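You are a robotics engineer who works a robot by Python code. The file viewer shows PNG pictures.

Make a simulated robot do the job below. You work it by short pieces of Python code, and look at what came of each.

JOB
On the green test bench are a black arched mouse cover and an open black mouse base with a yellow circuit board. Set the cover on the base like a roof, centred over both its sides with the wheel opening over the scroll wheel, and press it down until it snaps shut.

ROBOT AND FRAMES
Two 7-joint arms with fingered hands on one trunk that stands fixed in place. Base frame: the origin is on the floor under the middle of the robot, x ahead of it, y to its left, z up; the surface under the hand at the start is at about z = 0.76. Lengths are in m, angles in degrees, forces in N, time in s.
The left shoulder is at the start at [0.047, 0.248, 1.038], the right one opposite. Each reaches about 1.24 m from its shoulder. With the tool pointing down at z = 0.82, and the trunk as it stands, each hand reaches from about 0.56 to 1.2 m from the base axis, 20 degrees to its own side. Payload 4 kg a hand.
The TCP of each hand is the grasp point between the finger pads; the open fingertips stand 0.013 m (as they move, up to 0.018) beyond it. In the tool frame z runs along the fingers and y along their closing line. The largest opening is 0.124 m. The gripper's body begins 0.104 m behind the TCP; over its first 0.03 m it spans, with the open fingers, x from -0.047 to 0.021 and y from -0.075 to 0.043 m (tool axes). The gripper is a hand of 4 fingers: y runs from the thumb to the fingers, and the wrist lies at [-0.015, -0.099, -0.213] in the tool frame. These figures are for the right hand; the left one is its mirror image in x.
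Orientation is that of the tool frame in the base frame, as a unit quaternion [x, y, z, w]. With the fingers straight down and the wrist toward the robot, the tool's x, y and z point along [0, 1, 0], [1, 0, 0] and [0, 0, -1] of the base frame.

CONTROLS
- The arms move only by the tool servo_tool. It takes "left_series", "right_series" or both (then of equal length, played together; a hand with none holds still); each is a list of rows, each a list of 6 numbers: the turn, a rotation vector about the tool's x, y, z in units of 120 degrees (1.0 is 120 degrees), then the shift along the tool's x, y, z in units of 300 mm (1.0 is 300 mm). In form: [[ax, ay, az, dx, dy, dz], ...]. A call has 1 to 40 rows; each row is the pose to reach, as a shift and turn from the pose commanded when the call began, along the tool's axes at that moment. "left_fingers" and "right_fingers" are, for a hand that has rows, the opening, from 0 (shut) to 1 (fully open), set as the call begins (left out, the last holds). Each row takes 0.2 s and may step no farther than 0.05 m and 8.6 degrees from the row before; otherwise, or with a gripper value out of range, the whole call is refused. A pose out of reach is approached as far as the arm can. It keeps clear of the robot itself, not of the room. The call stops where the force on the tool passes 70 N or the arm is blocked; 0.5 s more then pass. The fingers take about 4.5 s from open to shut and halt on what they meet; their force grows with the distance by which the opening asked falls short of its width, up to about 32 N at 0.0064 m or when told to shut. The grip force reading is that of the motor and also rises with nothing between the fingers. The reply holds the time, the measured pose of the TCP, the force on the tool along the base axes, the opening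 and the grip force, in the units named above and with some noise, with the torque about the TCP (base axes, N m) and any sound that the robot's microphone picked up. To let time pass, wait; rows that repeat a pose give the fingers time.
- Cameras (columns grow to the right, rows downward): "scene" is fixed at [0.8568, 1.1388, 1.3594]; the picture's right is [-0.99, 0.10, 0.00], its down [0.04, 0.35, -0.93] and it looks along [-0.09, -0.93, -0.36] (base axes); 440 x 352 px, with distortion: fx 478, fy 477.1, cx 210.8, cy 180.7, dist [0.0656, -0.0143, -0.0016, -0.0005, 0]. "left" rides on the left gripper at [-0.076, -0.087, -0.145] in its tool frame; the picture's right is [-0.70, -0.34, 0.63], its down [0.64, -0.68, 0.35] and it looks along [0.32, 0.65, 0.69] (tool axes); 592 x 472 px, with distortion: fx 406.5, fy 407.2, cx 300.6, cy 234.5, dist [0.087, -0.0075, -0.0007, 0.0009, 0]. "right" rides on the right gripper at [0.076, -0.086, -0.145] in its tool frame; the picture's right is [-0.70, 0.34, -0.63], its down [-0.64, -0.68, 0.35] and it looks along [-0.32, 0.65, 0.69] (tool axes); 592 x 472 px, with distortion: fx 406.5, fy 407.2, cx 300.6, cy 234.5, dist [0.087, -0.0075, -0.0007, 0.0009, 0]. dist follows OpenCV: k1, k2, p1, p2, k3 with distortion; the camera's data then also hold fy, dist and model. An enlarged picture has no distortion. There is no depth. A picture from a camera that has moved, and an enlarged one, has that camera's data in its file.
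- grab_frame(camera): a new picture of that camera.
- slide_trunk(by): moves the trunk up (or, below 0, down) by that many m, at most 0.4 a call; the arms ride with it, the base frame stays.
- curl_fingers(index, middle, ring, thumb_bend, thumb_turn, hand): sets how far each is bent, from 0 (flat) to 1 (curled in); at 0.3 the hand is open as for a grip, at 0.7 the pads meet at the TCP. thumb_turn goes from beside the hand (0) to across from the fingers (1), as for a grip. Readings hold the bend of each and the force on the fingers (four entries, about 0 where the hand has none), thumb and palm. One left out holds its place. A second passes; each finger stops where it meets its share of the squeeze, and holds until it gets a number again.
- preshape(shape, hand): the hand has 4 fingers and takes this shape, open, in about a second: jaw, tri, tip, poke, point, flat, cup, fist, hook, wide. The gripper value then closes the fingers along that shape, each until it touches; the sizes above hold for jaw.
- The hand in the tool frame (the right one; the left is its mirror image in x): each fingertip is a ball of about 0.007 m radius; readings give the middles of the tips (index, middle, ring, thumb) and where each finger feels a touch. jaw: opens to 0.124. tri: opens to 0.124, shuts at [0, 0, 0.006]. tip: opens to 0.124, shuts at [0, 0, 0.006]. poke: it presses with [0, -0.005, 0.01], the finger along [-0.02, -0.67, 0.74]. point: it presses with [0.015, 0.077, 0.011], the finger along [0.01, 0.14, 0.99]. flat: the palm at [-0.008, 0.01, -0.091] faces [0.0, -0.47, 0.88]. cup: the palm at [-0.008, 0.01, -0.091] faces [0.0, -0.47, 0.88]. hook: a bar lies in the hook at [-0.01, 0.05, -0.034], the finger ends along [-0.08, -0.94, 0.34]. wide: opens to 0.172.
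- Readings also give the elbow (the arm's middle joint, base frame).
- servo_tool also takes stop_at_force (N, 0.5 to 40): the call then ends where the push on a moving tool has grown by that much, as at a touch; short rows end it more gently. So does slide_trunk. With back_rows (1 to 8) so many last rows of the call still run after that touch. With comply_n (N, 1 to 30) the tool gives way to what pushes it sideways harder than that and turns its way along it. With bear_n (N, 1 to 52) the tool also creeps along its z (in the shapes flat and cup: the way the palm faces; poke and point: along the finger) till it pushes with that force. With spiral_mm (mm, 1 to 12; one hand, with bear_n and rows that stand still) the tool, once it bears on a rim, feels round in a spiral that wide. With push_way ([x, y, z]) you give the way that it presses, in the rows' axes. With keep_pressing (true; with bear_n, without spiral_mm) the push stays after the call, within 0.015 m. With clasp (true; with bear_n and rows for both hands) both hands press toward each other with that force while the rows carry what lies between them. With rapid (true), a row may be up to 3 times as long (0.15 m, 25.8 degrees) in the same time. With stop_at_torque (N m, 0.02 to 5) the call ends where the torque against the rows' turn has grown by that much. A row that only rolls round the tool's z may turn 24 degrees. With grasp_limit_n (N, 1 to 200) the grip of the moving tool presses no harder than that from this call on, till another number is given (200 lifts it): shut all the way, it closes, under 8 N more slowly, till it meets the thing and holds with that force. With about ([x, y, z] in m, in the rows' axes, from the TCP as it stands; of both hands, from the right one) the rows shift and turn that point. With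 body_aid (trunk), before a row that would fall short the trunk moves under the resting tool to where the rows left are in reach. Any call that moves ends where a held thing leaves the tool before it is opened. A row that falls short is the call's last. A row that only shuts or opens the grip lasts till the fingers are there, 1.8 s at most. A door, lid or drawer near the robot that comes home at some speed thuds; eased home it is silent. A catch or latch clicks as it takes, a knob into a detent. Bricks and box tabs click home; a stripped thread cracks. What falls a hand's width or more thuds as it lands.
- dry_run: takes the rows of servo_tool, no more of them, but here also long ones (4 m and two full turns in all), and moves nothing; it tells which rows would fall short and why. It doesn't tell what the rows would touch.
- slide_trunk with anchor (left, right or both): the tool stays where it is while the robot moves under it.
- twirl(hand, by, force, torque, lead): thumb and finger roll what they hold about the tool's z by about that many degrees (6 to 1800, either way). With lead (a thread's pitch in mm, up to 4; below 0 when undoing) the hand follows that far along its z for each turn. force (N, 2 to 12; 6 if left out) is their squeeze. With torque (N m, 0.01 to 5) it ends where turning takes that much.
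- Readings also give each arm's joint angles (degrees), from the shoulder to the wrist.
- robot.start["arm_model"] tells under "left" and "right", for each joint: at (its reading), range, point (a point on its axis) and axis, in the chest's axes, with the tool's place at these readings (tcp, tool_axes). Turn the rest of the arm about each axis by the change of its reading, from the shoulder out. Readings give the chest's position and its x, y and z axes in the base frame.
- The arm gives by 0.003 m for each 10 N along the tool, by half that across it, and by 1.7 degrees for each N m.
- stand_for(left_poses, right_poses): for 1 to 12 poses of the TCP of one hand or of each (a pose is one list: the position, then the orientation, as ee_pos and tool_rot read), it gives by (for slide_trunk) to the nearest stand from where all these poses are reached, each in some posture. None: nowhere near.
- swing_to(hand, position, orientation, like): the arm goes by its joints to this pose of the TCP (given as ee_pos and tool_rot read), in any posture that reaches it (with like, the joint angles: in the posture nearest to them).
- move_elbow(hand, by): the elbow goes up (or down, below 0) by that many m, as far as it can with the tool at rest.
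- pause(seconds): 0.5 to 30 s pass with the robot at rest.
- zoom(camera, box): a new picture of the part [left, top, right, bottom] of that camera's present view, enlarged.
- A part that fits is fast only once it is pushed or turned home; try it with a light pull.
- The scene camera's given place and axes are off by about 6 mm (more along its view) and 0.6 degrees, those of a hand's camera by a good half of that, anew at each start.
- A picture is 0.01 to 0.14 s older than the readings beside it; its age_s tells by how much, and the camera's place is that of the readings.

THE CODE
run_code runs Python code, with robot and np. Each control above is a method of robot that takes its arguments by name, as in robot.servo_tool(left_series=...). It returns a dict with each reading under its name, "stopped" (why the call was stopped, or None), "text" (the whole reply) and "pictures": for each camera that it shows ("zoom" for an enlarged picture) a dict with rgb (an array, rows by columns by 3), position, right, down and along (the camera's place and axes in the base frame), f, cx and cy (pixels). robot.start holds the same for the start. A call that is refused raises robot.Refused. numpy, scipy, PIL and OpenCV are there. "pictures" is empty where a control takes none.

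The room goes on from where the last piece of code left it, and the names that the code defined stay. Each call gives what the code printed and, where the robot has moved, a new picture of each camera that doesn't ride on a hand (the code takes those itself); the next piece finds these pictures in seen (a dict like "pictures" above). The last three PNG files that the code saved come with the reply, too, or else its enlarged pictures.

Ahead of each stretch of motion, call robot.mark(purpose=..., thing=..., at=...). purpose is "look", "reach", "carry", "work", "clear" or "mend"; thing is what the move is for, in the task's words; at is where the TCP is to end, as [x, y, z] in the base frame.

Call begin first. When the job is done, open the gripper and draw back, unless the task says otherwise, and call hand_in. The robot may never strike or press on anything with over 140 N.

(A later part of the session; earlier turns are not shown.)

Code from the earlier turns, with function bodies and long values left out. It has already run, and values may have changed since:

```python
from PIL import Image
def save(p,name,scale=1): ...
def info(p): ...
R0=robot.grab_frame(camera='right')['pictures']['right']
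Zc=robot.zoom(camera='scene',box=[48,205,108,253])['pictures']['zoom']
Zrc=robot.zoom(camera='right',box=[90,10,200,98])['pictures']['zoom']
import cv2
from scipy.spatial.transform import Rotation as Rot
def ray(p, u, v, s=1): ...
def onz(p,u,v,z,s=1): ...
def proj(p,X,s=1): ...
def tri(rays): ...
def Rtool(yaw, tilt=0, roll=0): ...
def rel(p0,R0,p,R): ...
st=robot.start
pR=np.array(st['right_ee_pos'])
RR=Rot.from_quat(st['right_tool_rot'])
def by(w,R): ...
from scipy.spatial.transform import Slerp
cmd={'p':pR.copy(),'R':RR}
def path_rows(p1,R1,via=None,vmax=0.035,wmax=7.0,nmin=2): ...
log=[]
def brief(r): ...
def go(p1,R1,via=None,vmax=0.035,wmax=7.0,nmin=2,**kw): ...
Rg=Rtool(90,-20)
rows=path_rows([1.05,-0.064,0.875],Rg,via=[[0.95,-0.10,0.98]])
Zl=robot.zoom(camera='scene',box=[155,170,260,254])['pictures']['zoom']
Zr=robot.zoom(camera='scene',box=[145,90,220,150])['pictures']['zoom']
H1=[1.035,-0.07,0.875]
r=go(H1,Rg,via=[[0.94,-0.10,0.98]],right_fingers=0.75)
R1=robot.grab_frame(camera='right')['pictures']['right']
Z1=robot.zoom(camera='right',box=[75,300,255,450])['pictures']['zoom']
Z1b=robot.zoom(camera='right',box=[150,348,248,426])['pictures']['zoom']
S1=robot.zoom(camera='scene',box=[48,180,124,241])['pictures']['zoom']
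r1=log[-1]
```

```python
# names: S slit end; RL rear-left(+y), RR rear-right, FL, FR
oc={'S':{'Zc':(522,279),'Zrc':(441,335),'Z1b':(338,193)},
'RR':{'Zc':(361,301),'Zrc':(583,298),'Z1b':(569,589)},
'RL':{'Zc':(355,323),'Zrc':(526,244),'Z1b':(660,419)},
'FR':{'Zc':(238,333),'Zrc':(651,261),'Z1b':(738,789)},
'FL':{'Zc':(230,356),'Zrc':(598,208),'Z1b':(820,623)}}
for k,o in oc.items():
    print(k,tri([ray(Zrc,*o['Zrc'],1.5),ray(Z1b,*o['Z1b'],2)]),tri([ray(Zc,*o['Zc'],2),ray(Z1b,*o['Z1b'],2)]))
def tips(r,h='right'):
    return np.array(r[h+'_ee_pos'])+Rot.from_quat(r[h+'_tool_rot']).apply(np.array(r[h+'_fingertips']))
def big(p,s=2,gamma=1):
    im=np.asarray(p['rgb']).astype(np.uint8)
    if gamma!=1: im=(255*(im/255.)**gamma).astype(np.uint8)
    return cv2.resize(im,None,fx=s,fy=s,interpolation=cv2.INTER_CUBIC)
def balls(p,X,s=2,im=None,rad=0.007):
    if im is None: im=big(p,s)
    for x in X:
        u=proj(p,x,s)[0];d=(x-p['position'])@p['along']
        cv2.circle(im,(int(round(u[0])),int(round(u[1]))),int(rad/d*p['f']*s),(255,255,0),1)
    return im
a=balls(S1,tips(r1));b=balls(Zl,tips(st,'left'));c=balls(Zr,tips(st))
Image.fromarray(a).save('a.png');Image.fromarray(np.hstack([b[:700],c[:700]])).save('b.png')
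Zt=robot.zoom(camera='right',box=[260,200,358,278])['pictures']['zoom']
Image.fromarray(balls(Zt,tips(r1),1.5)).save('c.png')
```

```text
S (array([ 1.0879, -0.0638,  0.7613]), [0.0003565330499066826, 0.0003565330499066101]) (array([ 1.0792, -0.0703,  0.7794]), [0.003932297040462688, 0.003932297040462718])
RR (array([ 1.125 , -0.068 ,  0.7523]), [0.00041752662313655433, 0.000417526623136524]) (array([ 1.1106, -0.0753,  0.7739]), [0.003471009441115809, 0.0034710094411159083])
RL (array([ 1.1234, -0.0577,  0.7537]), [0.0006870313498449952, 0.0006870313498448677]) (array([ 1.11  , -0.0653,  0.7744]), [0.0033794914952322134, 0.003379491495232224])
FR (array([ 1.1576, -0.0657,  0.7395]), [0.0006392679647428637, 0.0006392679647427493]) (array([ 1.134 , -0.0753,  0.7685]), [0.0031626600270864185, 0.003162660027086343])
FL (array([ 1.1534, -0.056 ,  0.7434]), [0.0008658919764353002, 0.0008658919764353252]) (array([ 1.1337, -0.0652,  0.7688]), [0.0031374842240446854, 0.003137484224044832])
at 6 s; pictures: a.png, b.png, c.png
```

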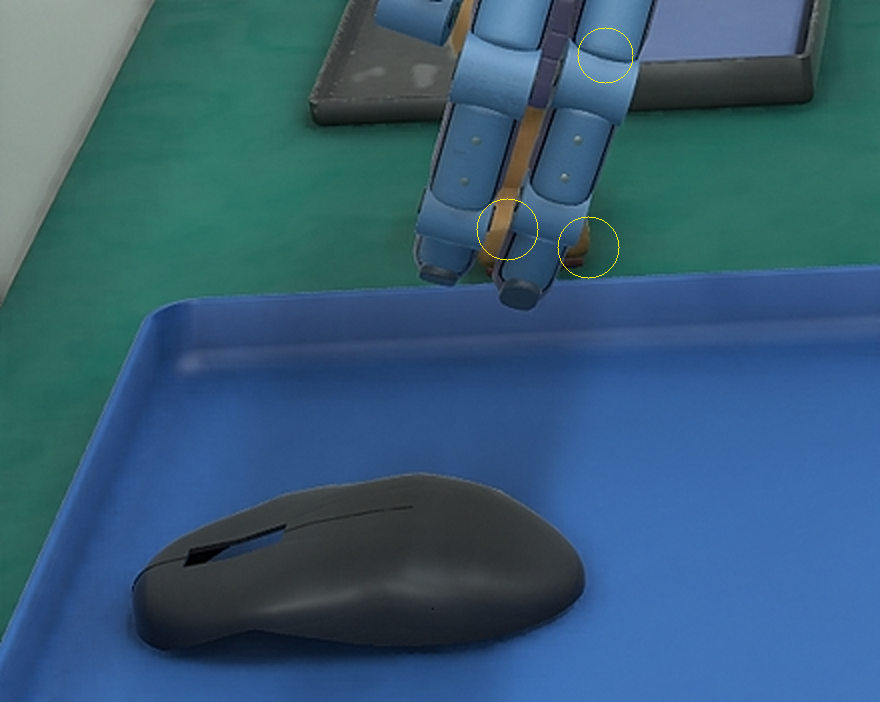

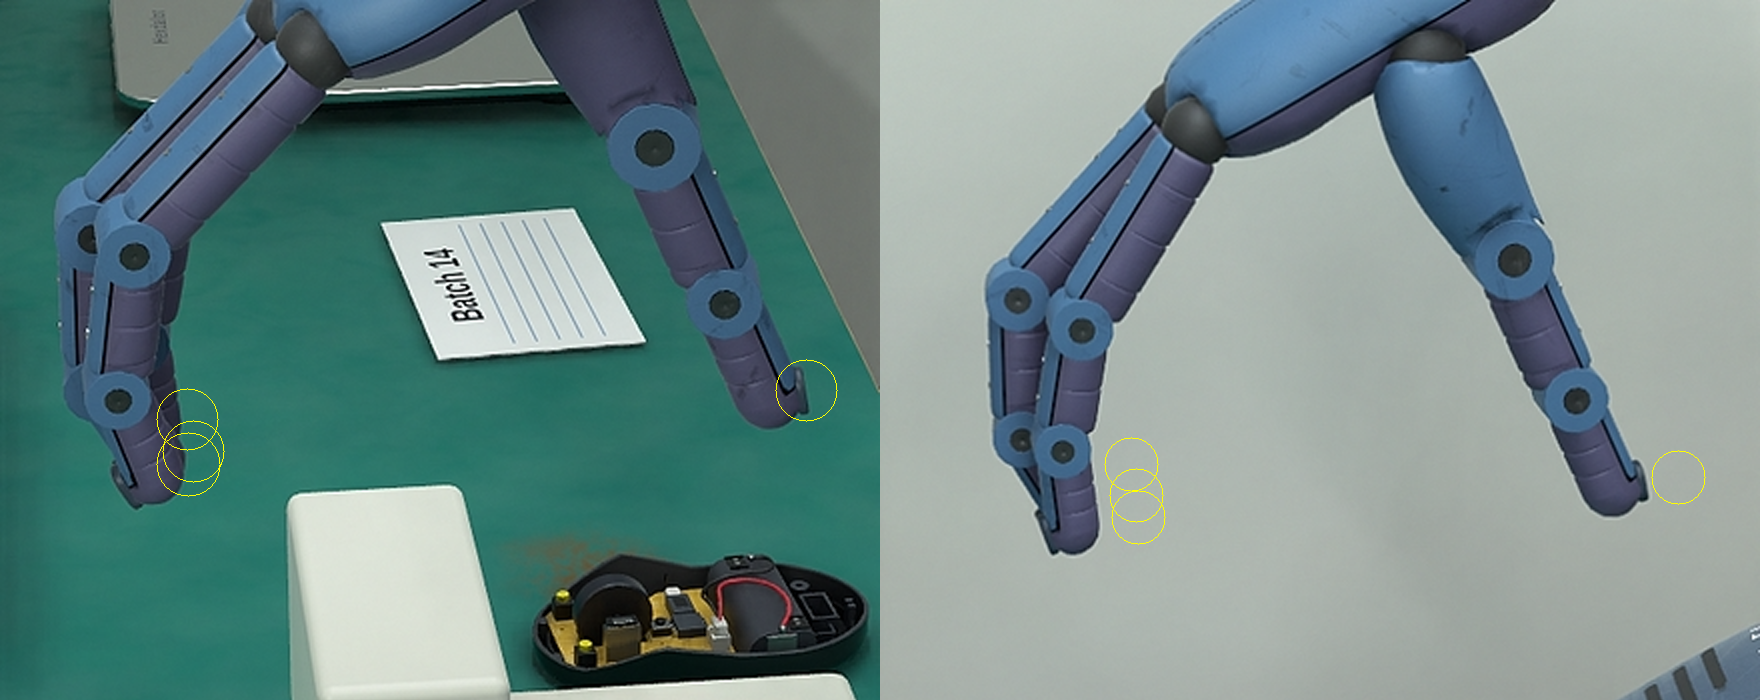

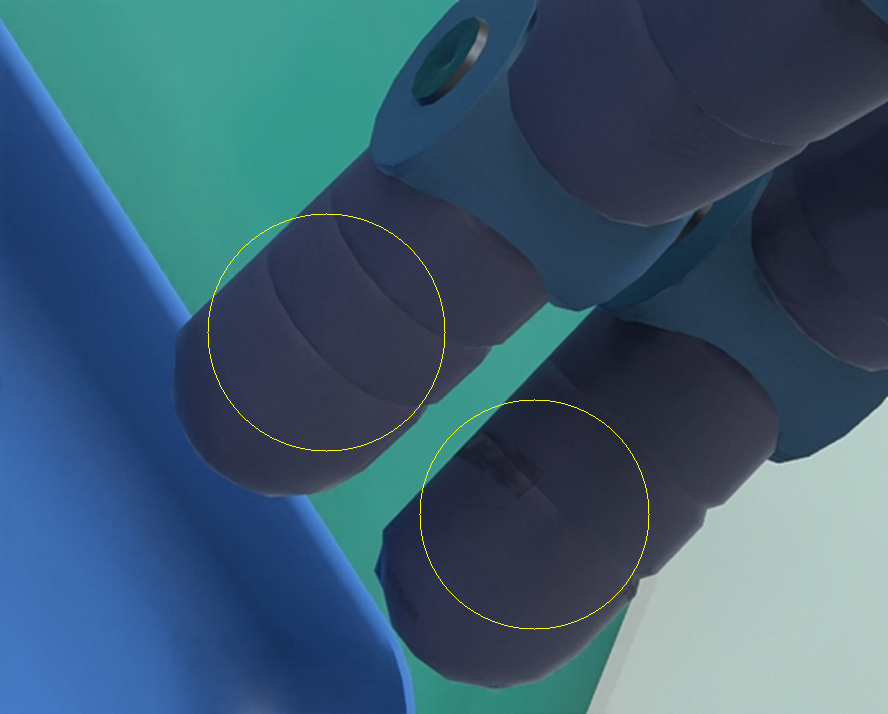

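```python
from scipy.optimize import least_squares
def corr(p,e):
    q=dict(p);M=np.stack([p['right'],p['down'],p['along']],1)
    U,_,Vt=np.linalg.svd(M);M=U@Vt
    q['position']=np.array(p['position'])+M@e[3:6]
    M2=M@Rot.from_rotvec(e[:3]).as_matrix()
    q['right'],q['down'],q['along']=M2.T
    return q
rr=[robot.grab_frame(camera='right') for i in range(4)]
print(rr[0].keys())
for x in rr: print(x.get('right_ee_pos'),x.get('right_tool_rot'),x.get('right_fingertips'),x['pictures']['right']['position'],x['pictures']['right']['along'])
Za=robot.zoom(camera='right',box=[165,394,263,472])['pictures']['zoom']
Image.fromarray(balls(Za,tips(r1),1.5)).save('a.png')
Zs=robot.zoom(camera='scene',box=[30,165,170,277])['pictures']['zoom'];save(Zs,'b.png',3)
save(R0,'c.png',2.5)
```

```text
dict_keys(['stopped', 'text', 'taken', 'pictures'])
None None None [ 0.9129 -0.1554  0.9892] [ 0.5361  0.6455 -0.544 ]
None None None [ 0.9129 -0.1554  0.9892] [ 0.5361  0.6455 -0.544 ]
None None None [ 0.9129 -0.1554  0.9892] [ 0.5361  0.6455 -0.544 ]
None None None [ 0.9129 -0.1554  0.9892] [ 0.5361  0.6455 -0.544 ]
at 6 s; pictures: a.png, b.png, c.png
```

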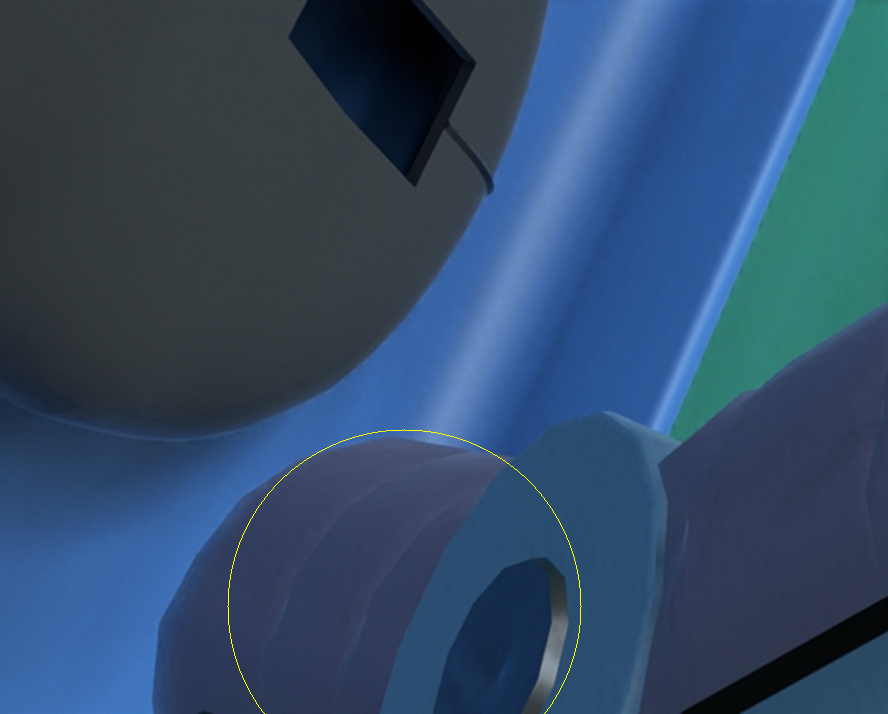

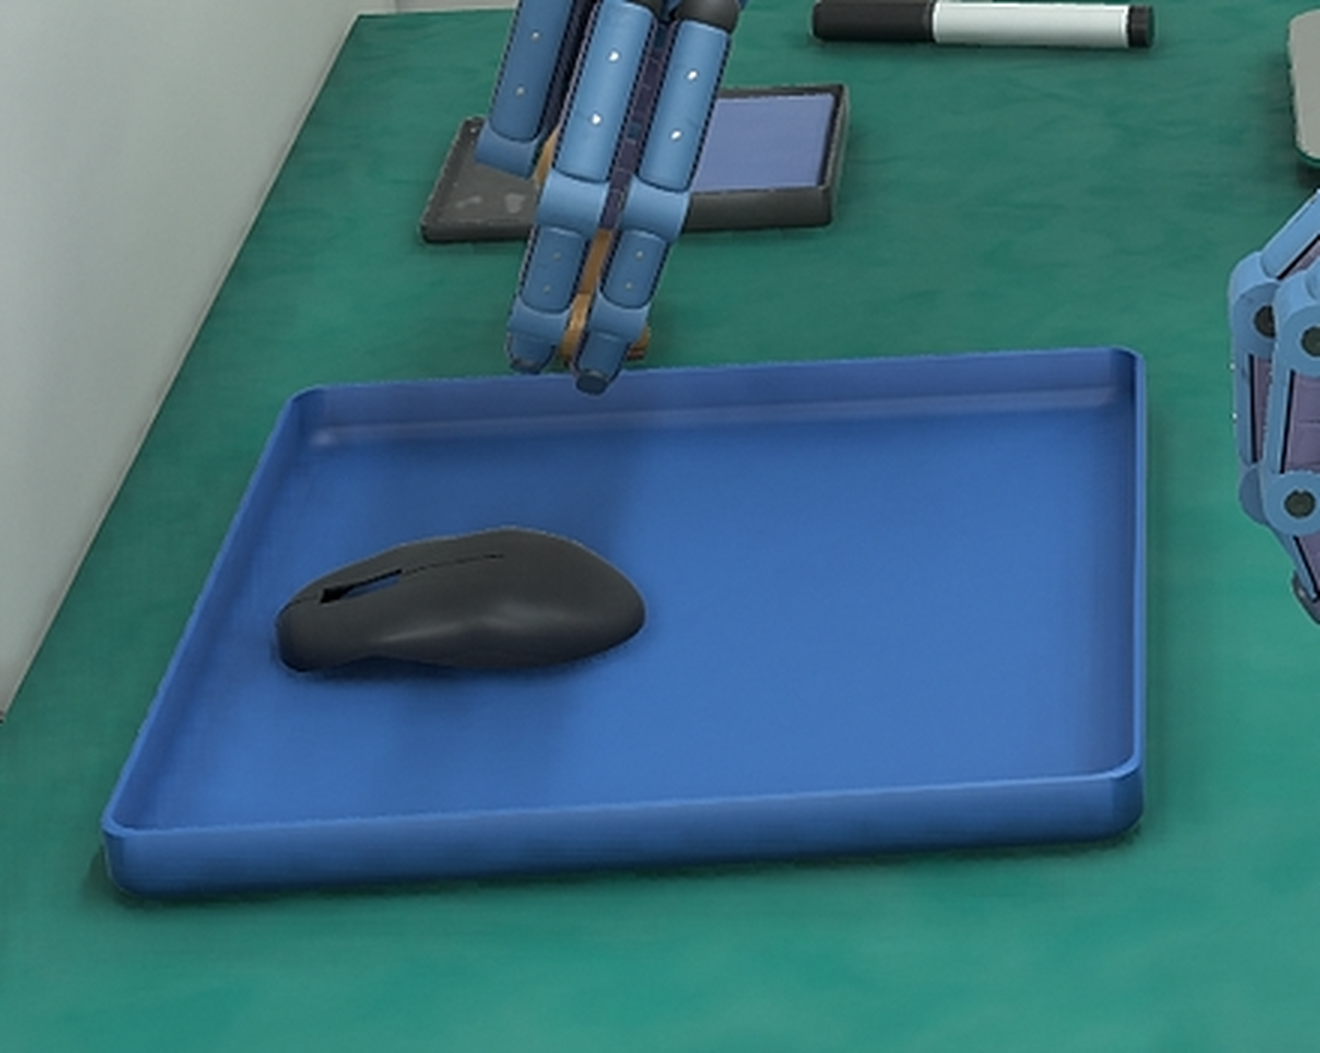

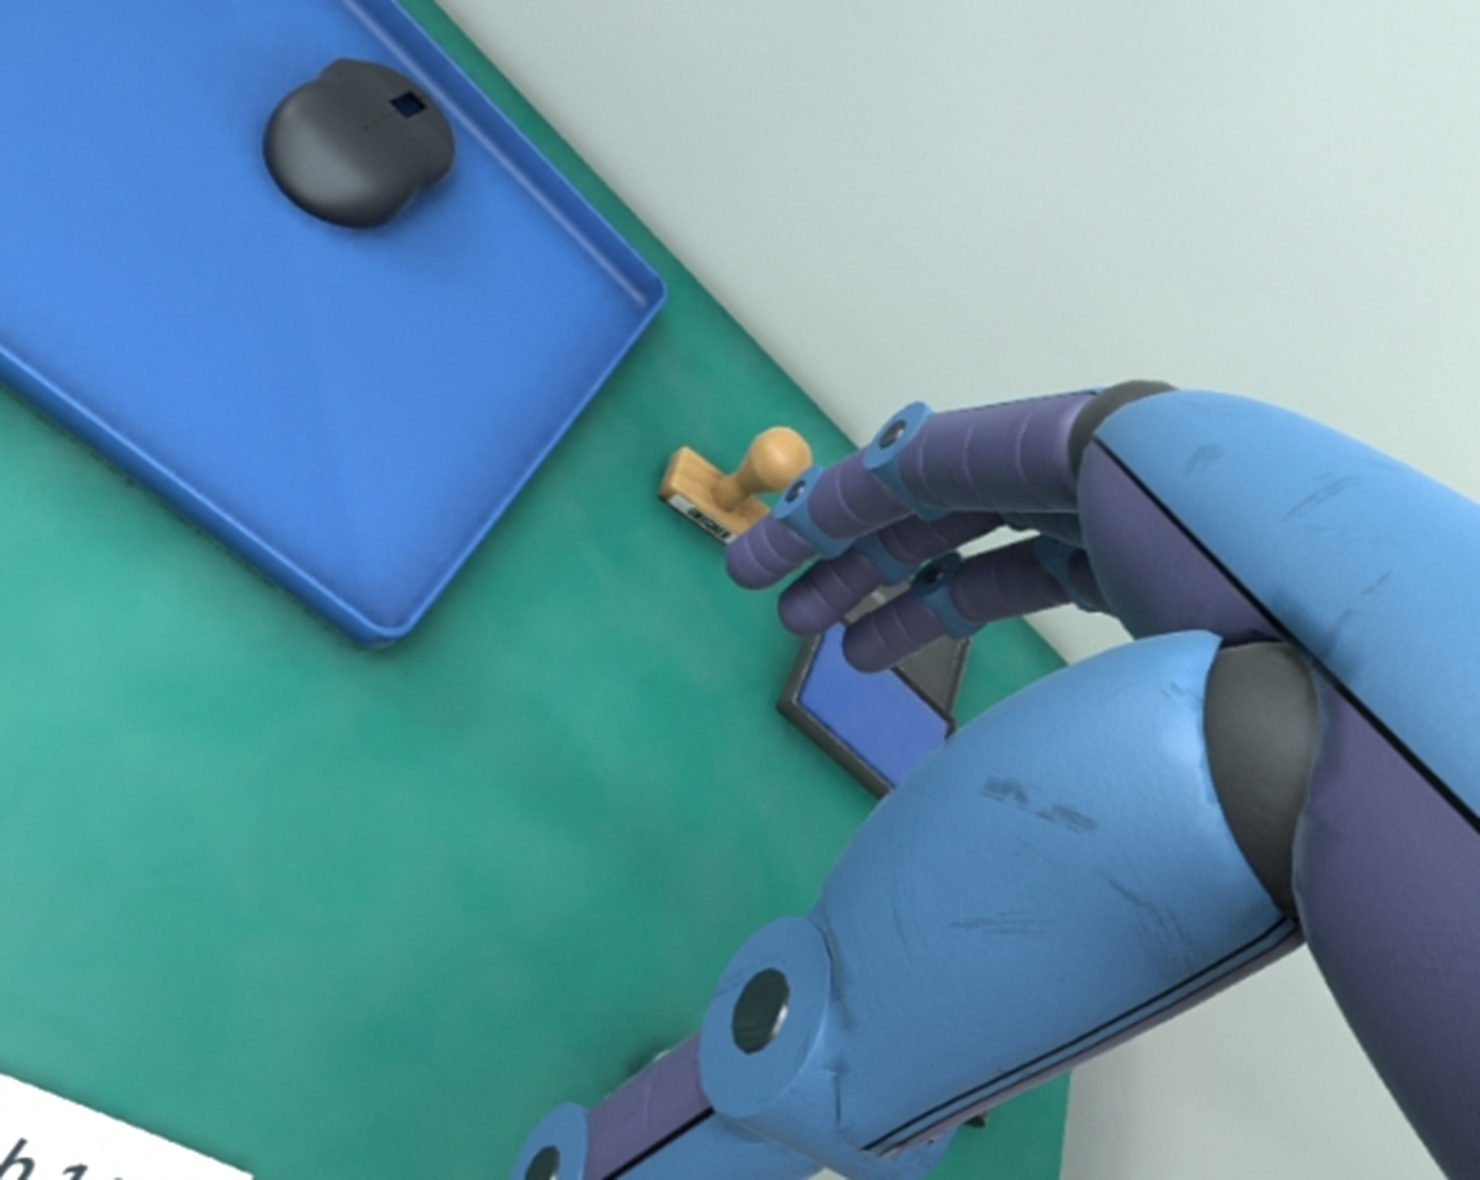

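```python
T1=tips(r1);T0=tips(st);TL=tips(st,'left')
# obs: (picture, cam, view id, scale, (u,v), point name or 3D, sigma in m)
OBS=[(S1,'s',None,2,(527,273),T1[0],.0008),(S1,'s',None,2,(446,252),T1[1],.0008),
(Zl,'s',None,2,(768,398),TL[3],.0007),(Zl,'s',None,2,(152,472),TL[2],.0007),
(Zr,'s',None,2,(193,528),T0[0],.0007),(Zr,'s',None,2,(731,490),T0[3],.0007),
(Zt,'r',None,1.5,(293,378),T1[0],.0006),(Zt,'r',None,1.5,(500,573),T1[1],.0006),(Za,'r',None,1.5,(340,655),T1[3],.0012),
(R0,'r',None,2.5,(754,560),T0[0],.0007),(R0,'r',None,2.5,(807,607),T0[1],.0007),(R0,'r',None,2.5,(871,643),T0[2],.0007)]
for k,o in oc.items():
    OBS+=[(Zc,'s',None,2,o['Zc'],'c'+k,.0003),(Zrc,'r',0,1.5,o['Zrc'],'c'+k,.0003),(Z1b,'r',1,2,o['Z1b'],'c'+k,.00015)]
OBS+=[(R0,'r',0,2.5,(251,1174),'card1',.0006),(Zl,'s',None,2,(381,223),'card1',.0006),
(R0,'r',0,2.5,(798,699),'ink',.001),(Zs,'s',None,3,(820,182),'ink',.001)]
def BA(OBS,extra=None,verbose=True):
    names=sorted({o[5] for o in OBS if isinstance(o[5],str)})
    views=sorted({o[2] for o in OBS if o[2] is not None})
    X0=[tri([ray(o[0],*o[4],o[3]) for o in OBS if isinstance(o[5],str) and o[5]==n])[0] for n in names]
    x0=np.concatenate([np.zeros(12+6*len(views)),np.ravel(X0)])
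    def unpack(x):
        E={'s':x[:6],'r':x[6:12]};V={v:x[12+6*i:18+6*i] for i,v in enumerate(views)};V[None]=np.zeros(6)
        P=dict(zip(names,x[12+6*len(views):].reshape(-1,3)));return E,V,P
    def f(x):
        E,V,P=unpack(x);res=[]
        for p,c,v,s,uv,X,sg in OBS:
            q=corr(p,E[c]+V[v]);X=P[X] if isinstance(X,str) else X
            d=(X-q['position'])@q['along']
            res+=list((proj(q,X,s)[0]-uv)*d/(p['f']*s)/sg)
        res+=list(E['s']/[.008,.008,.008,.005,.005,.01])+list(E['r']/[.005,.005,.005,.003,.003,.004])
        for v in views: res+=list(V[v]/[.0007,.0007,.0007,.0002,.0002,.0002])
        if extra: res+=list(extra(P))
        return np.array(res)
    sol=least_squares(f,x0,x_scale=1e-3)
    E,V,P=unpack(sol.x);C=np.sqrt(np.diag(np.linalg.inv(sol.jac.T@sol.jac)));_,_,SP=unpack(C)
    if verbose:
        print('cost',sol.cost,'n',len(sol.fun)-len(x0));print(E,C[:12])
        for n in names: print(n,P[n],SP[n])
        for i,o in enumerate(OBS):
            if np.abs(sol.fun[2*i:2*i+2]).max()>2: print('big',i,o[1],o[2],o[5],sol.fun[2*i:2*i+2])
    return E,V,P
E,V,P=BA(OBS)
d=(P['cFL']+P['cFR'])/2-P['cS'];print('yaw',np.degrees(np.arctan2(d[1],d[0])))
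```

```text
cost 9.248284297789116 n 41
{'s': array([ 0.0016,  0.0118,  0.0085, -0.0015, -0.0004,  0.0004]), 'r': array([ 0.002 ,  0.0032,  0.002 ,  0.0015, -0.0029, -0.0009])} [0.0013 0.0012 0.0014 0.0014 0.0016 0.0023 0.0026 0.0028 0.002  0.0007
 0.0007 0.0008]
cFL [ 1.1212 -0.0651  0.7774] [0.0006 0.0005 0.0006]
cFR [ 1.1214 -0.0749  0.7773] [0.0006 0.0005 0.0006]
cRL [ 1.0981 -0.0653  0.7829] [0.0005 0.0005 0.0006]
cRR [ 1.0984 -0.075   0.7826] [0.0005 0.0005 0.0006]
cS [ 1.0678 -0.0702  0.7876] [0.0005 0.0004 0.0006]
card1 [ 0.7309 -0.2799  0.7638] [0.0007 0.001  0.0011]
ink [ 0.999  -0.3873  0.778 ] [0.0011 0.0017 0.0014]
yaw 0.12551429145152743
at 6 s; pictures: none, as the robot has not moved
```

```python
def mask_cover(p,s=2,thr=None):
    im=big(p,s).astype(np.float32)
    im=cv2.GaussianBlur(im,(0,0),1.2)
    return im
ims=[]
for p in (Zc,Zrc,Z1):
    im=big(p,2,0.5)
    ims.append(im)
Image.fromarray(cv2.resize(ims[0][200:520,130:780],None,fx=2,fy=2,interpolation=cv2.INTER_CUBIC)).save('a.png');Image.fromarray(ims[1]).save('b.png');Image.fromarray(ims[2]).save('c.png')
```

```text
at 6 s; pictures: a.png, b.png, c.png
```

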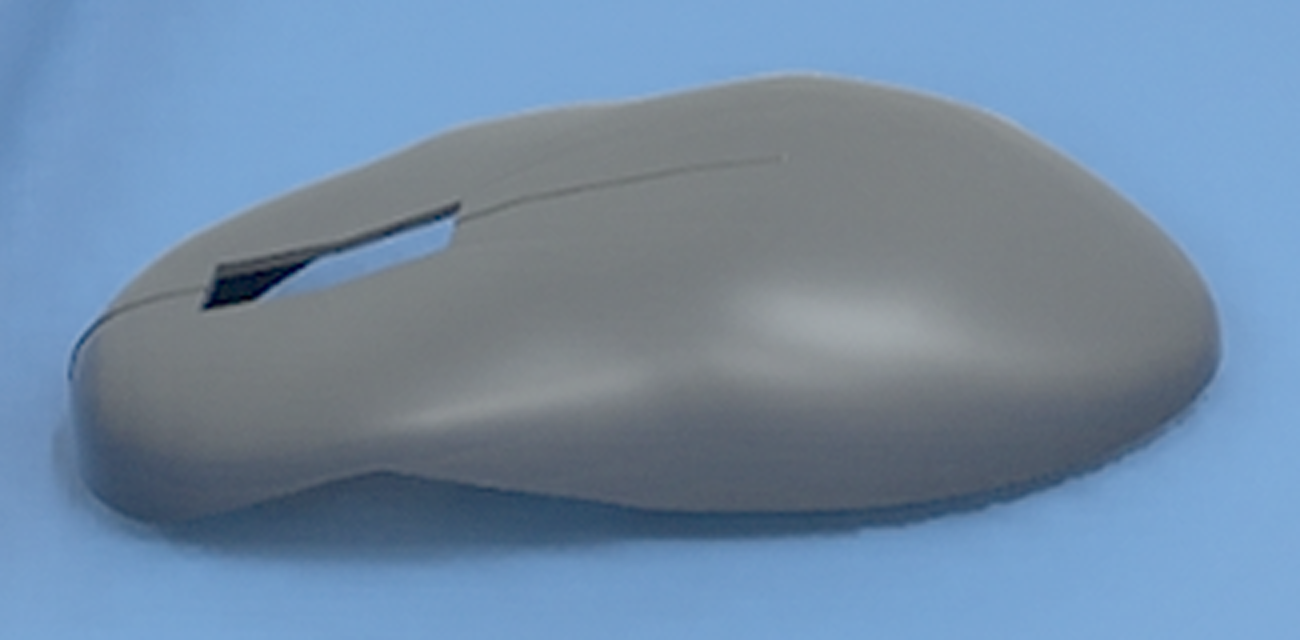

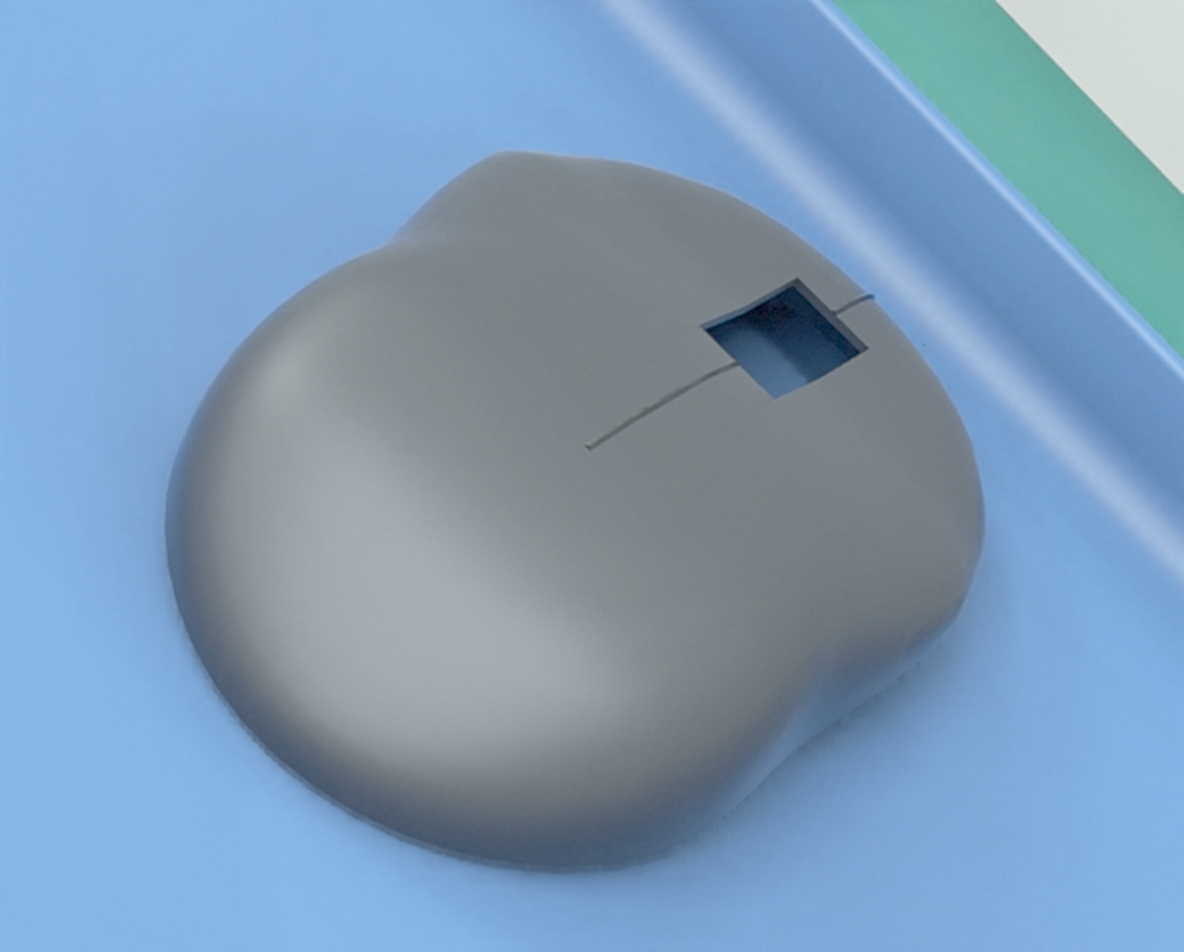

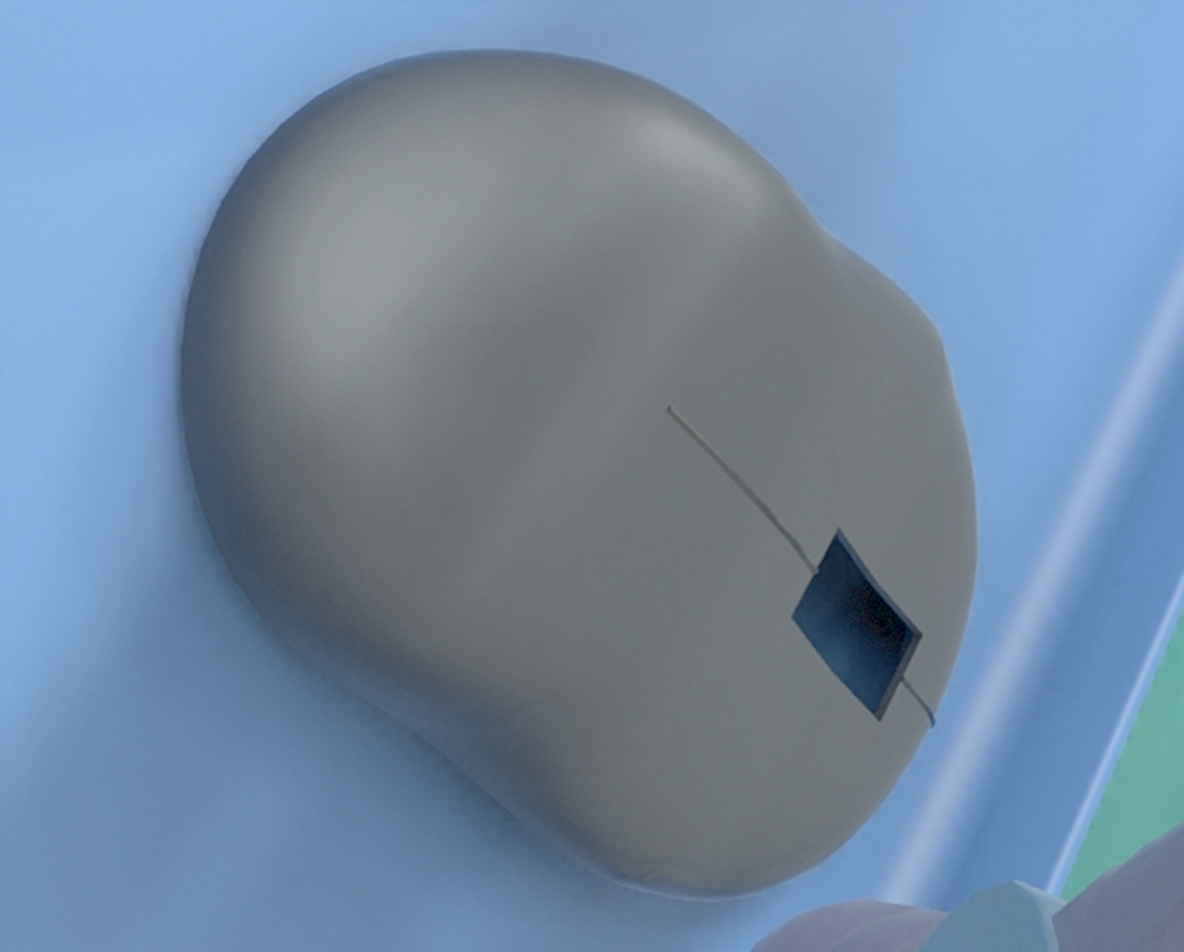

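```python
from scipy.interpolate import CubicSpline
silA=np.array([(72,380),(75,350),(100,315),(150,270),(220,222),(300,192),(380,160),(450,130),(520,112),(580,103),(640,98),(720,82),(790,71),(860,77),(940,95),(1010,122),(1090,175),(1160,228),(1205,280),(1222,340),(1210,385),(1170,420),(1100,455),(1020,483),(930,502),(830,513),(730,513),(650,511),(560,500),(470,485),(385,470),(310,486),(240,507),(175,522),(130,515),(90,490),(76,450)])/2+[130,200]
silB=np.array([(166,520),(175,450),(205,390),(260,325),(330,272),(385,245),(430,200),(475,165),(510,152),(570,157),(650,166),(730,192),(800,237),(860,285),(920,355),(962,420),(984,505),(978,560),(955,615),(905,660),(850,705),(790,755),(740,800),(690,840),(630,862),(560,868),(480,860),(400,836),(320,795),(250,735),(200,655),(174,590)],float)
silC=np.array([(181,370),(192,280),(225,195),(290,118),(380,66),(480,49),(580,57),(670,90),(750,148),(800,200),(830,235),(890,278),(935,325),(955,400),(974,490),(977,560),(960,660),(920,745),(870,815),(800,872),(720,898),(630,885),(570,853),(500,797),(420,735),(340,683),(270,627),(220,555),(190,460)],float)
from scipy.ndimage import map_coordinates
def dens(S,k=3):
    S2=np.vstack([S,S[:1]]);t=np.r_[0,np.cumsum(np.linalg.norm(np.diff(S2,axis=0),axis=1))]
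    cs=CubicSpline(t,S2,bc_type='periodic');tt=np.linspace(0,t[-1],k*len(S),endpoint=False)
    T=cs(tt,1);T/=np.linalg.norm(T,axis=1)[:,None]
    return cs(tt),np.stack([T[:,1],-T[:,0]],1)
def snap(p,S,N,s=2,w=4,ch=2):
    im=cv2.GaussianBlur(big(p,s).astype(np.float32)[:,:,ch],(0,0),1.5);o=np.arange(-w,w+.01,.25);out=[];g=[]
    for a,n in zip(S,N):
        q=a+o[:,None]*n;v=np.gradient(map_coordinates(im,[q[:,1],q[:,0]],order=3,prefilter=False))*4
        i=v.argmax();ok=0<i<len(o)-1 and v[i]>1.5
        out.append(q[i] if ok else a);g.append(v[i] if ok else 0)
    return np.array(out),np.array(g)
SIL=[]
for p,c,v,S in ((Zc,'s',None,silA),(Zrc,'r',0,silB),(Z1,'r',1,silC)):
    S,N=dens(S);S,g=snap(p,S,N);SIL.append((p,c,v,S,N,g))
NK=11;kn=np.linspace(0,np.pi,NK)
def shell(m,ph,ps):
    # local mm: x forward, y left, z up ; origin under slit end at z=0 -> lower edge level
    xc,a=m[0],m[1];x=xc-a*np.cos(ph)
    w=np.sin(ph)*CubicSpline(kn,m[2:2+NK])(ph)
    e=np.interp(x,[xc-a,m[2+2*NK],m[3+2*NK],m[4+2*NK],xc+a],m[5+2*NK:10+2*NK])
    e0=np.interp(x,[xc-a,xc+a],[m[5+2*NK],m[9+2*NK]])
    t=e0+np.sin(ph)*CubicSpline(kn,m[2+NK:2+2*NK])(ph)
    n=np.interp(ph,[0,np.pi/2,np.pi],m[10+2*NK:13+2*NK])
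    c=np.cos(ps);s=np.abs(np.sin(ps));r=(np.abs(c)**n+s**n)**(-1/n)
    return np.stack([x,w*r*c,e+(t-e)*r*s],-1)
m0=np.r_[13,52,np.ones(NK)*33,np.ones(NK)*20,10,35,55,0,0,6,0,0,2.6,2.6,2.6]
PH,PS=[a.ravel() for a in np.meshgrid(np.linspace(0.001,np.pi-.001,400),np.linspace(0,np.pi,241))]
def world(X,pose): return Rot.from_euler('z',pose[1],degrees=True).apply(X/1000)+[P['cS'][0],P['cS'][1]+pose[0]/1000,0.765]
def outer(U,S,N,win=2.5,far=60):
    idx=[]
    for a,n in zip(S,N):
        D=U-a;dn=D@n;dt=D@[-n[1],n[0]]
        sc=np.where((np.abs(dt)<win)&(np.abs(dn)<far),dn,-1e9-np.abs(dn)-np.abs(dt));idx.append(sc.argmax())
    return np.array(idx)
def fit_shell(x,iters=8):
    for it in range(iters):
        W=world(shell(x[2:],PH,PS),x[:2]);cs=[]
        for p,c,v,S,N,g in SIL:
            q=corr(p,E[c]+V[v]);cs.append((q,outer(proj(q,W,2),S,N),S,N,g))
        top=[np.linalg.norm(W-P[k],axis=1).argmin() for k in ('cS','cRL','cRR','cFL','cFR')]
        def f(x):
            res=[]
            for q,i,S,N,g in cs:
                X=world(shell(x[2:],PH[i],PS[i]),x[:2]);d=(X-q['position'])@q['along']
                res+=list(((proj(q,X,2)-S)*N).sum(1)*d/(2*q['f'])*1000/np.where(g>0,.15,.5))
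            X=world(shell(x[2:],PH[top],PS[top]),x[:2])
            res+=[(X[j,2]-P[k][2])*1000/.2 for j,k in enumerate(('cS','cRL','cRR','cFL','cFR'))]
            m=x[2:]
            res+=list(np.diff(m[2:2+NK],2)/4)+list(np.diff(m[2+NK:2+2*NK],2)/4)+list((m-m0)/15)+[x[0]/.2,(x[1]-.1)/.3]+list(np.diff(m[-3:])/.5)
            return np.array(res)
        sol=least_squares(f,x,loss='soft_l1',max_nfev=15);x=sol.x
    print(sol.cost,len(sol.fun));return x
xs=fit_shell(np.r_[0,0.1,m0]);print(xs)
ph=np.linspace(0.001,np.pi-.001,25)
print(np.c_[world(shell(xs[2:],ph,0*ph),xs[:2]),shell(xs[2:],ph,0*ph)[:,1],world(shell(xs[2:],ph,0*ph+np.pi/2),xs[:2])[:,2]])
ph=np.linspace(0.001,np.pi-.001,200)
for (p,c,v,S,N,g),nm in zip(SIL,'abc'):
    q=corr(p,E[c]+V[v]);im=big(p,2,.6)
    for ps in (0,np.pi/2,np.pi):
        cv2.polylines(im,[np.round(proj(q,world(shell(xs[2:],ph,0*ph+ps),xs[:2]),2)).astype(np.int32)],False,(255,255,0),1)
    for f_ in np.linspace(.3,2.85,12):
        cv2.polylines(im,[np.round(proj(q,world(shell(xs[2:],0*ph+f_,ph),xs[:2]),2)).astype(np.int32)],False,(255,120,0),1)
    for a in S: cv2.circle(im,tuple(np.round(a).astype(int)),2,(255,0,0),-1)
    Image.fromarray(im).save(nm+'.png')
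```

```text
code14:31: RuntimeWarning: divide by zero encountered in power
  c=np.cos(ps);s=np.abs(np.sin(ps));r=(np.abs(c)**n+s**n)**(-1/n)
code14:32: RuntimeWarning: invalid value encountered in multiply
  return np.stack([x,w*r*c,e+(t-e)*r*s],-1)
code14:35: RuntimeWarning: invalid value encountered in matmul
  def world(X,pose): return Rot.from_euler('z',pose[1],degrees=True).apply(X/1000)+[P['cS'][0],P['cS'][1]+pose[0]/1000,0.765]
127.59858033497247 356
[ 0.194  -0.0652 14.7428 52.4658 35.7323 34.7365 34.5924 34.1893 31.6264
 29.7719 32.7837 34.2495 36.5841 31.5507 22.2086 28.6224 24.7646 22.6804
 24.6552 25.8391 23.6025 20.7708 20.3383 23.6668 33.0636 48.0677 10.5762
 32.9749 56.1902 -1.5917  1.5194  8.9725 -0.4104 -2.2843  3.3418  3.6099
  3.8802]
[[ 1.0301 -0.0699  0.7634  0.0357  0.7634]
 [ 1.0305 -0.0653  0.7634  4.6224  0.767 ]
 [ 1.0319 -0.0609  0.7635  9.0412  0.77  ]
 [ 1.0341 -0.0566  0.7637 13.2823  0.7725]
 [ 1.0372 -0.0526  0.7639 17.313   0.7748]
 [ 1.041  -0.0489  0.7641 21.0781  0.7772]
 [ 1.0455 -0.0455  0.7644 24.4626  0.7799]
 [ 1.0507 -0.0427  0.7647 27.2181  0.7827]
 [ 1.0564 -0.0409  0.7651 29.0587  0.7852]
 [ 1.0625 -0.04    0.7655 29.9453  0.7871]
 [ 1.069  -0.0399  0.7659 30.033   0.788 ]
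 [ 1.0757 -0.0402  0.7663 29.739   0.7877]
 [ 1.0826 -0.0402  0.7679 29.7719  0.7867]
 [ 1.0894 -0.0395  0.7702 30.5348  0.7851]
 [ 1.0962 -0.0388  0.7724 31.1938  0.7834]
 [ 1.1027 -0.0393  0.7732 30.726   0.7818]
 [ 1.1088 -0.0408  0.7707 29.1955  0.7803]
 [ 1.1145 -0.0427  0.7684 27.3476  0.7791]
 [ 1.1197 -0.0447  0.7664 25.3067  0.7779]
 [ 1.1242 -0.0477  0.7646 22.2908  0.7769]
 [ 1.128  -0.0521  0.7639 17.9357  0.7758]
 [ 1.131  -0.0572  0.7634 12.8455  0.7743]
 [ 1.1332 -0.0622  0.763   7.8213  0.7719]
 [ 1.1346 -0.0666  0.7628  3.4435  0.7681]
 [ 1.135  -0.07    0.7627  0.0222  0.7628]]
at 6 s; pictures: a.png, b.png, c.png
```

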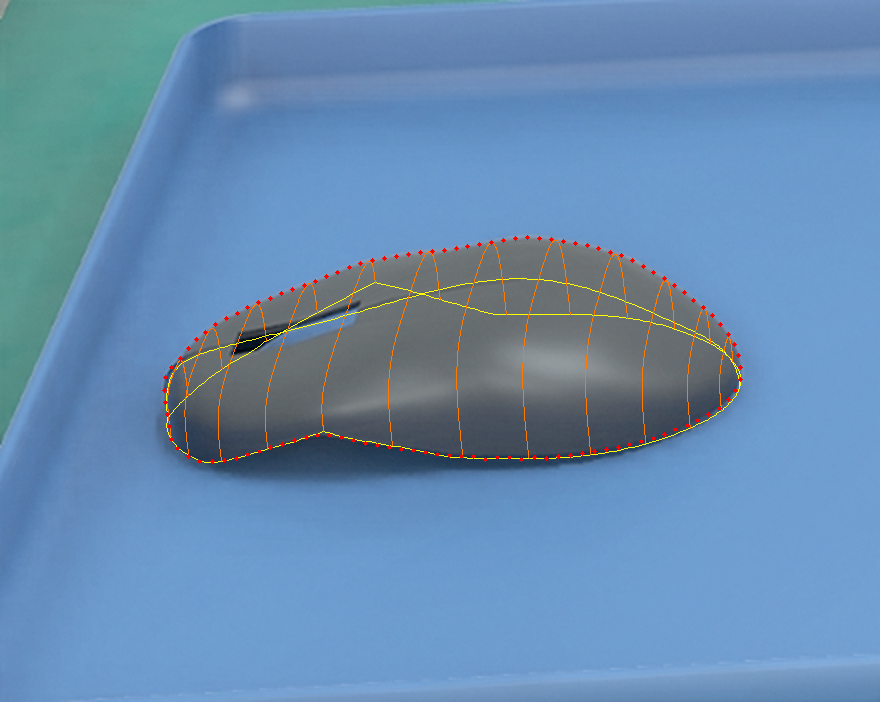

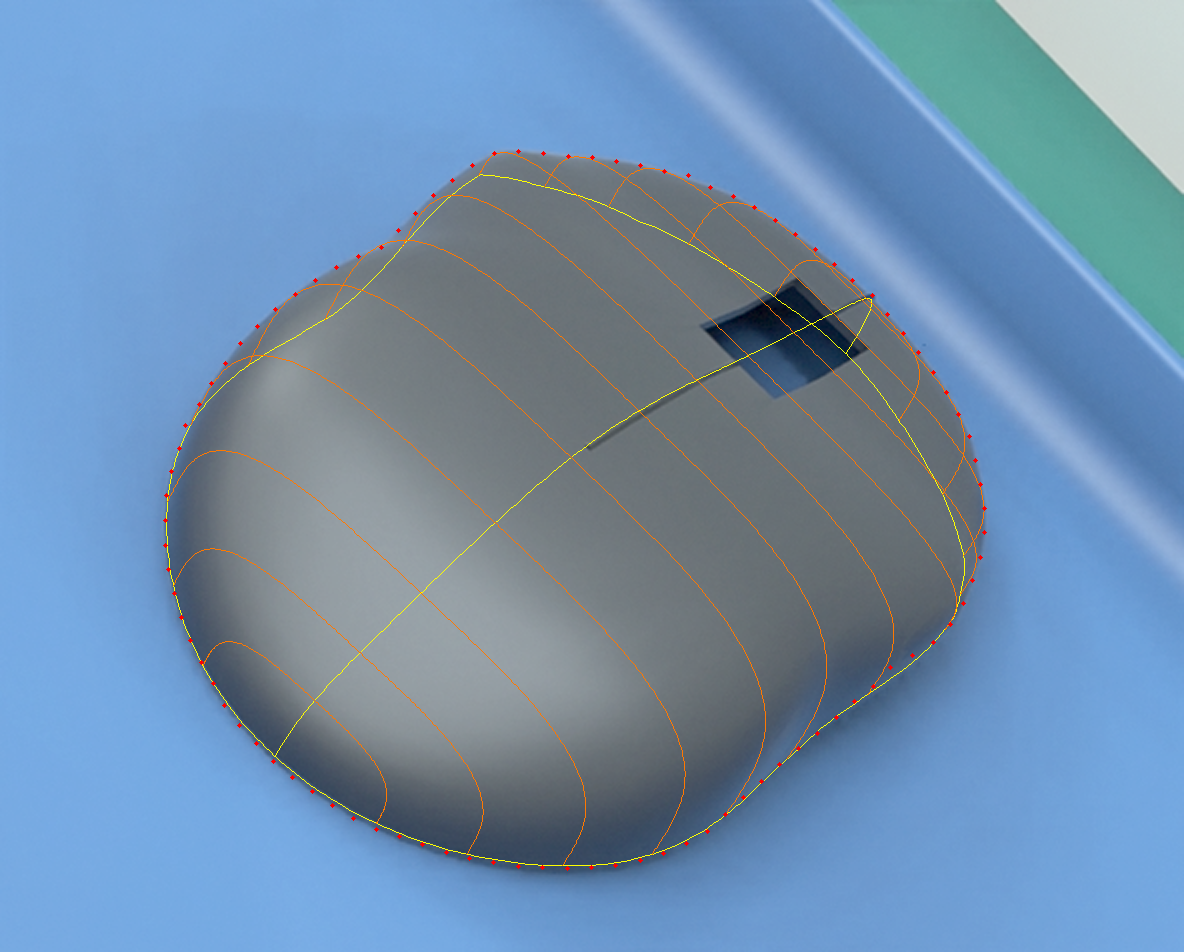

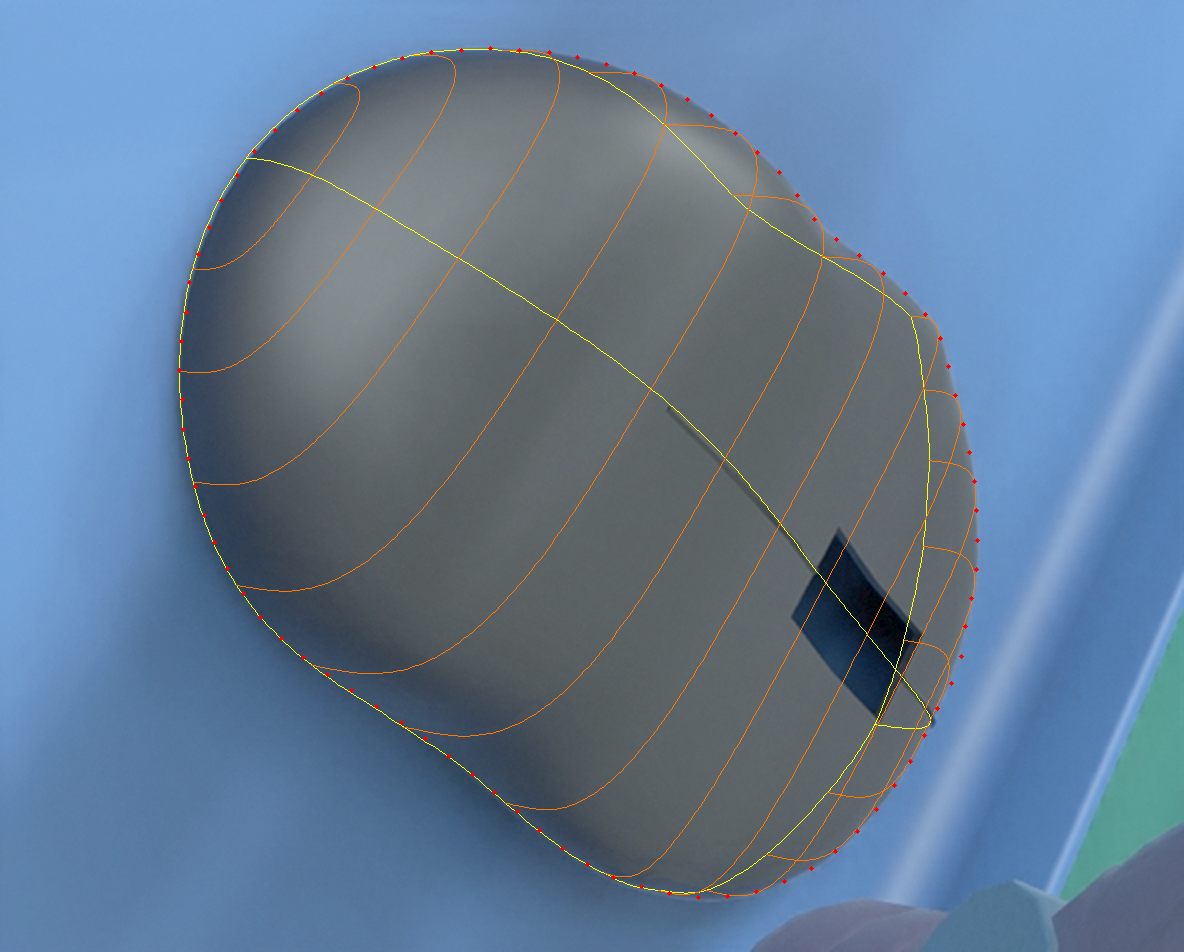

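```python
Rg=Rtool(90,-16.5)
G=[1.073,-0.070,0.7785]
rows=path_rows(G,Rg,via=[[1.068,-0.070,0.84]],vmax=0.018)
d=robot.dry_run(right_series=rows)['text'];print(len(rows),d)
if d.startswith('every row'):
    robot.mark(purpose='reach',thing='mouse cover',at=G)
    r2=go(G,Rg,via=[[1.068,-0.070,0.84]],vmax=0.018,right_fingers=0.62)
    print(tips(r2))
    R2=robot.grab_frame(camera='right')['pictures']['right'];save(R2,'a.png',1.5)
    S2=robot.zoom(camera='scene',box=[44,195,118,254])['pictures']['zoom'];save(S2,'b.png',2)
```

```text
8 every row is in reach
right fingertips at the last pose, as now bent (base frame): [[1.066, -0.016, 0.773], [1.083, -0.016, 0.778], [1.077, -0.081, 0.85], [1.074, -0.125, 0.776]]
stopped: None
clock: 7.7
right_ee_pos: [1.0739, -0.0701, 0.7804]
right_tool_rot: [-0.001, 0.99, 0.001, 0.144]
right_wrist_force: [0.5, -0.2, 1.3]
right_ft_torque: [0.05, 0.03, 0.03]
right_grip_width: 0.0766
right_grasp_force: 0.1
right_shape: tri
right_bend: [0.45, 0.45, 0.95, 0.45, 0.99]
right_finger forces: [0.9, 0.1, 0.1, 0.1, 0.1, 0.0]
right_fingertips: [[0.0091, 0.0445, 0.0045], [-0.0087, 0.0445, 0.0049], [-0.0241, -0.0106, -0.066], [0.0, -0.0461, 0.005]]
right_touch: [[0.0127, 0.0458, 0.0131], -, -, -]
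right_joint angles: [89.8, 9.7, -59.8, 34.3, 91.8, -70.4, -79.5]
right_elbow: [0.5609, -0.3062, 0.9597]
right joints allow a turn about the tool's z of: [180.0, -10.0]
trunk travel left (down, up): [-0.203, 0.275]
chest position: [0.0151, 0.0009, 1.042]
chest axes: [[0.9824, -0.0004, -0.187], [0.0, 1.0, -0.0017], [0.187, 0.0017, 0.9824]]
[[ 1.0664 -0.0256  0.7736]
 [ 1.0835 -0.0256  0.7783]
 [ 1.0782 -0.0808  0.8505]
 [ 1.0754 -0.1162  0.7755]]
at 8 s; pictures: scene, a.png, b.png
```

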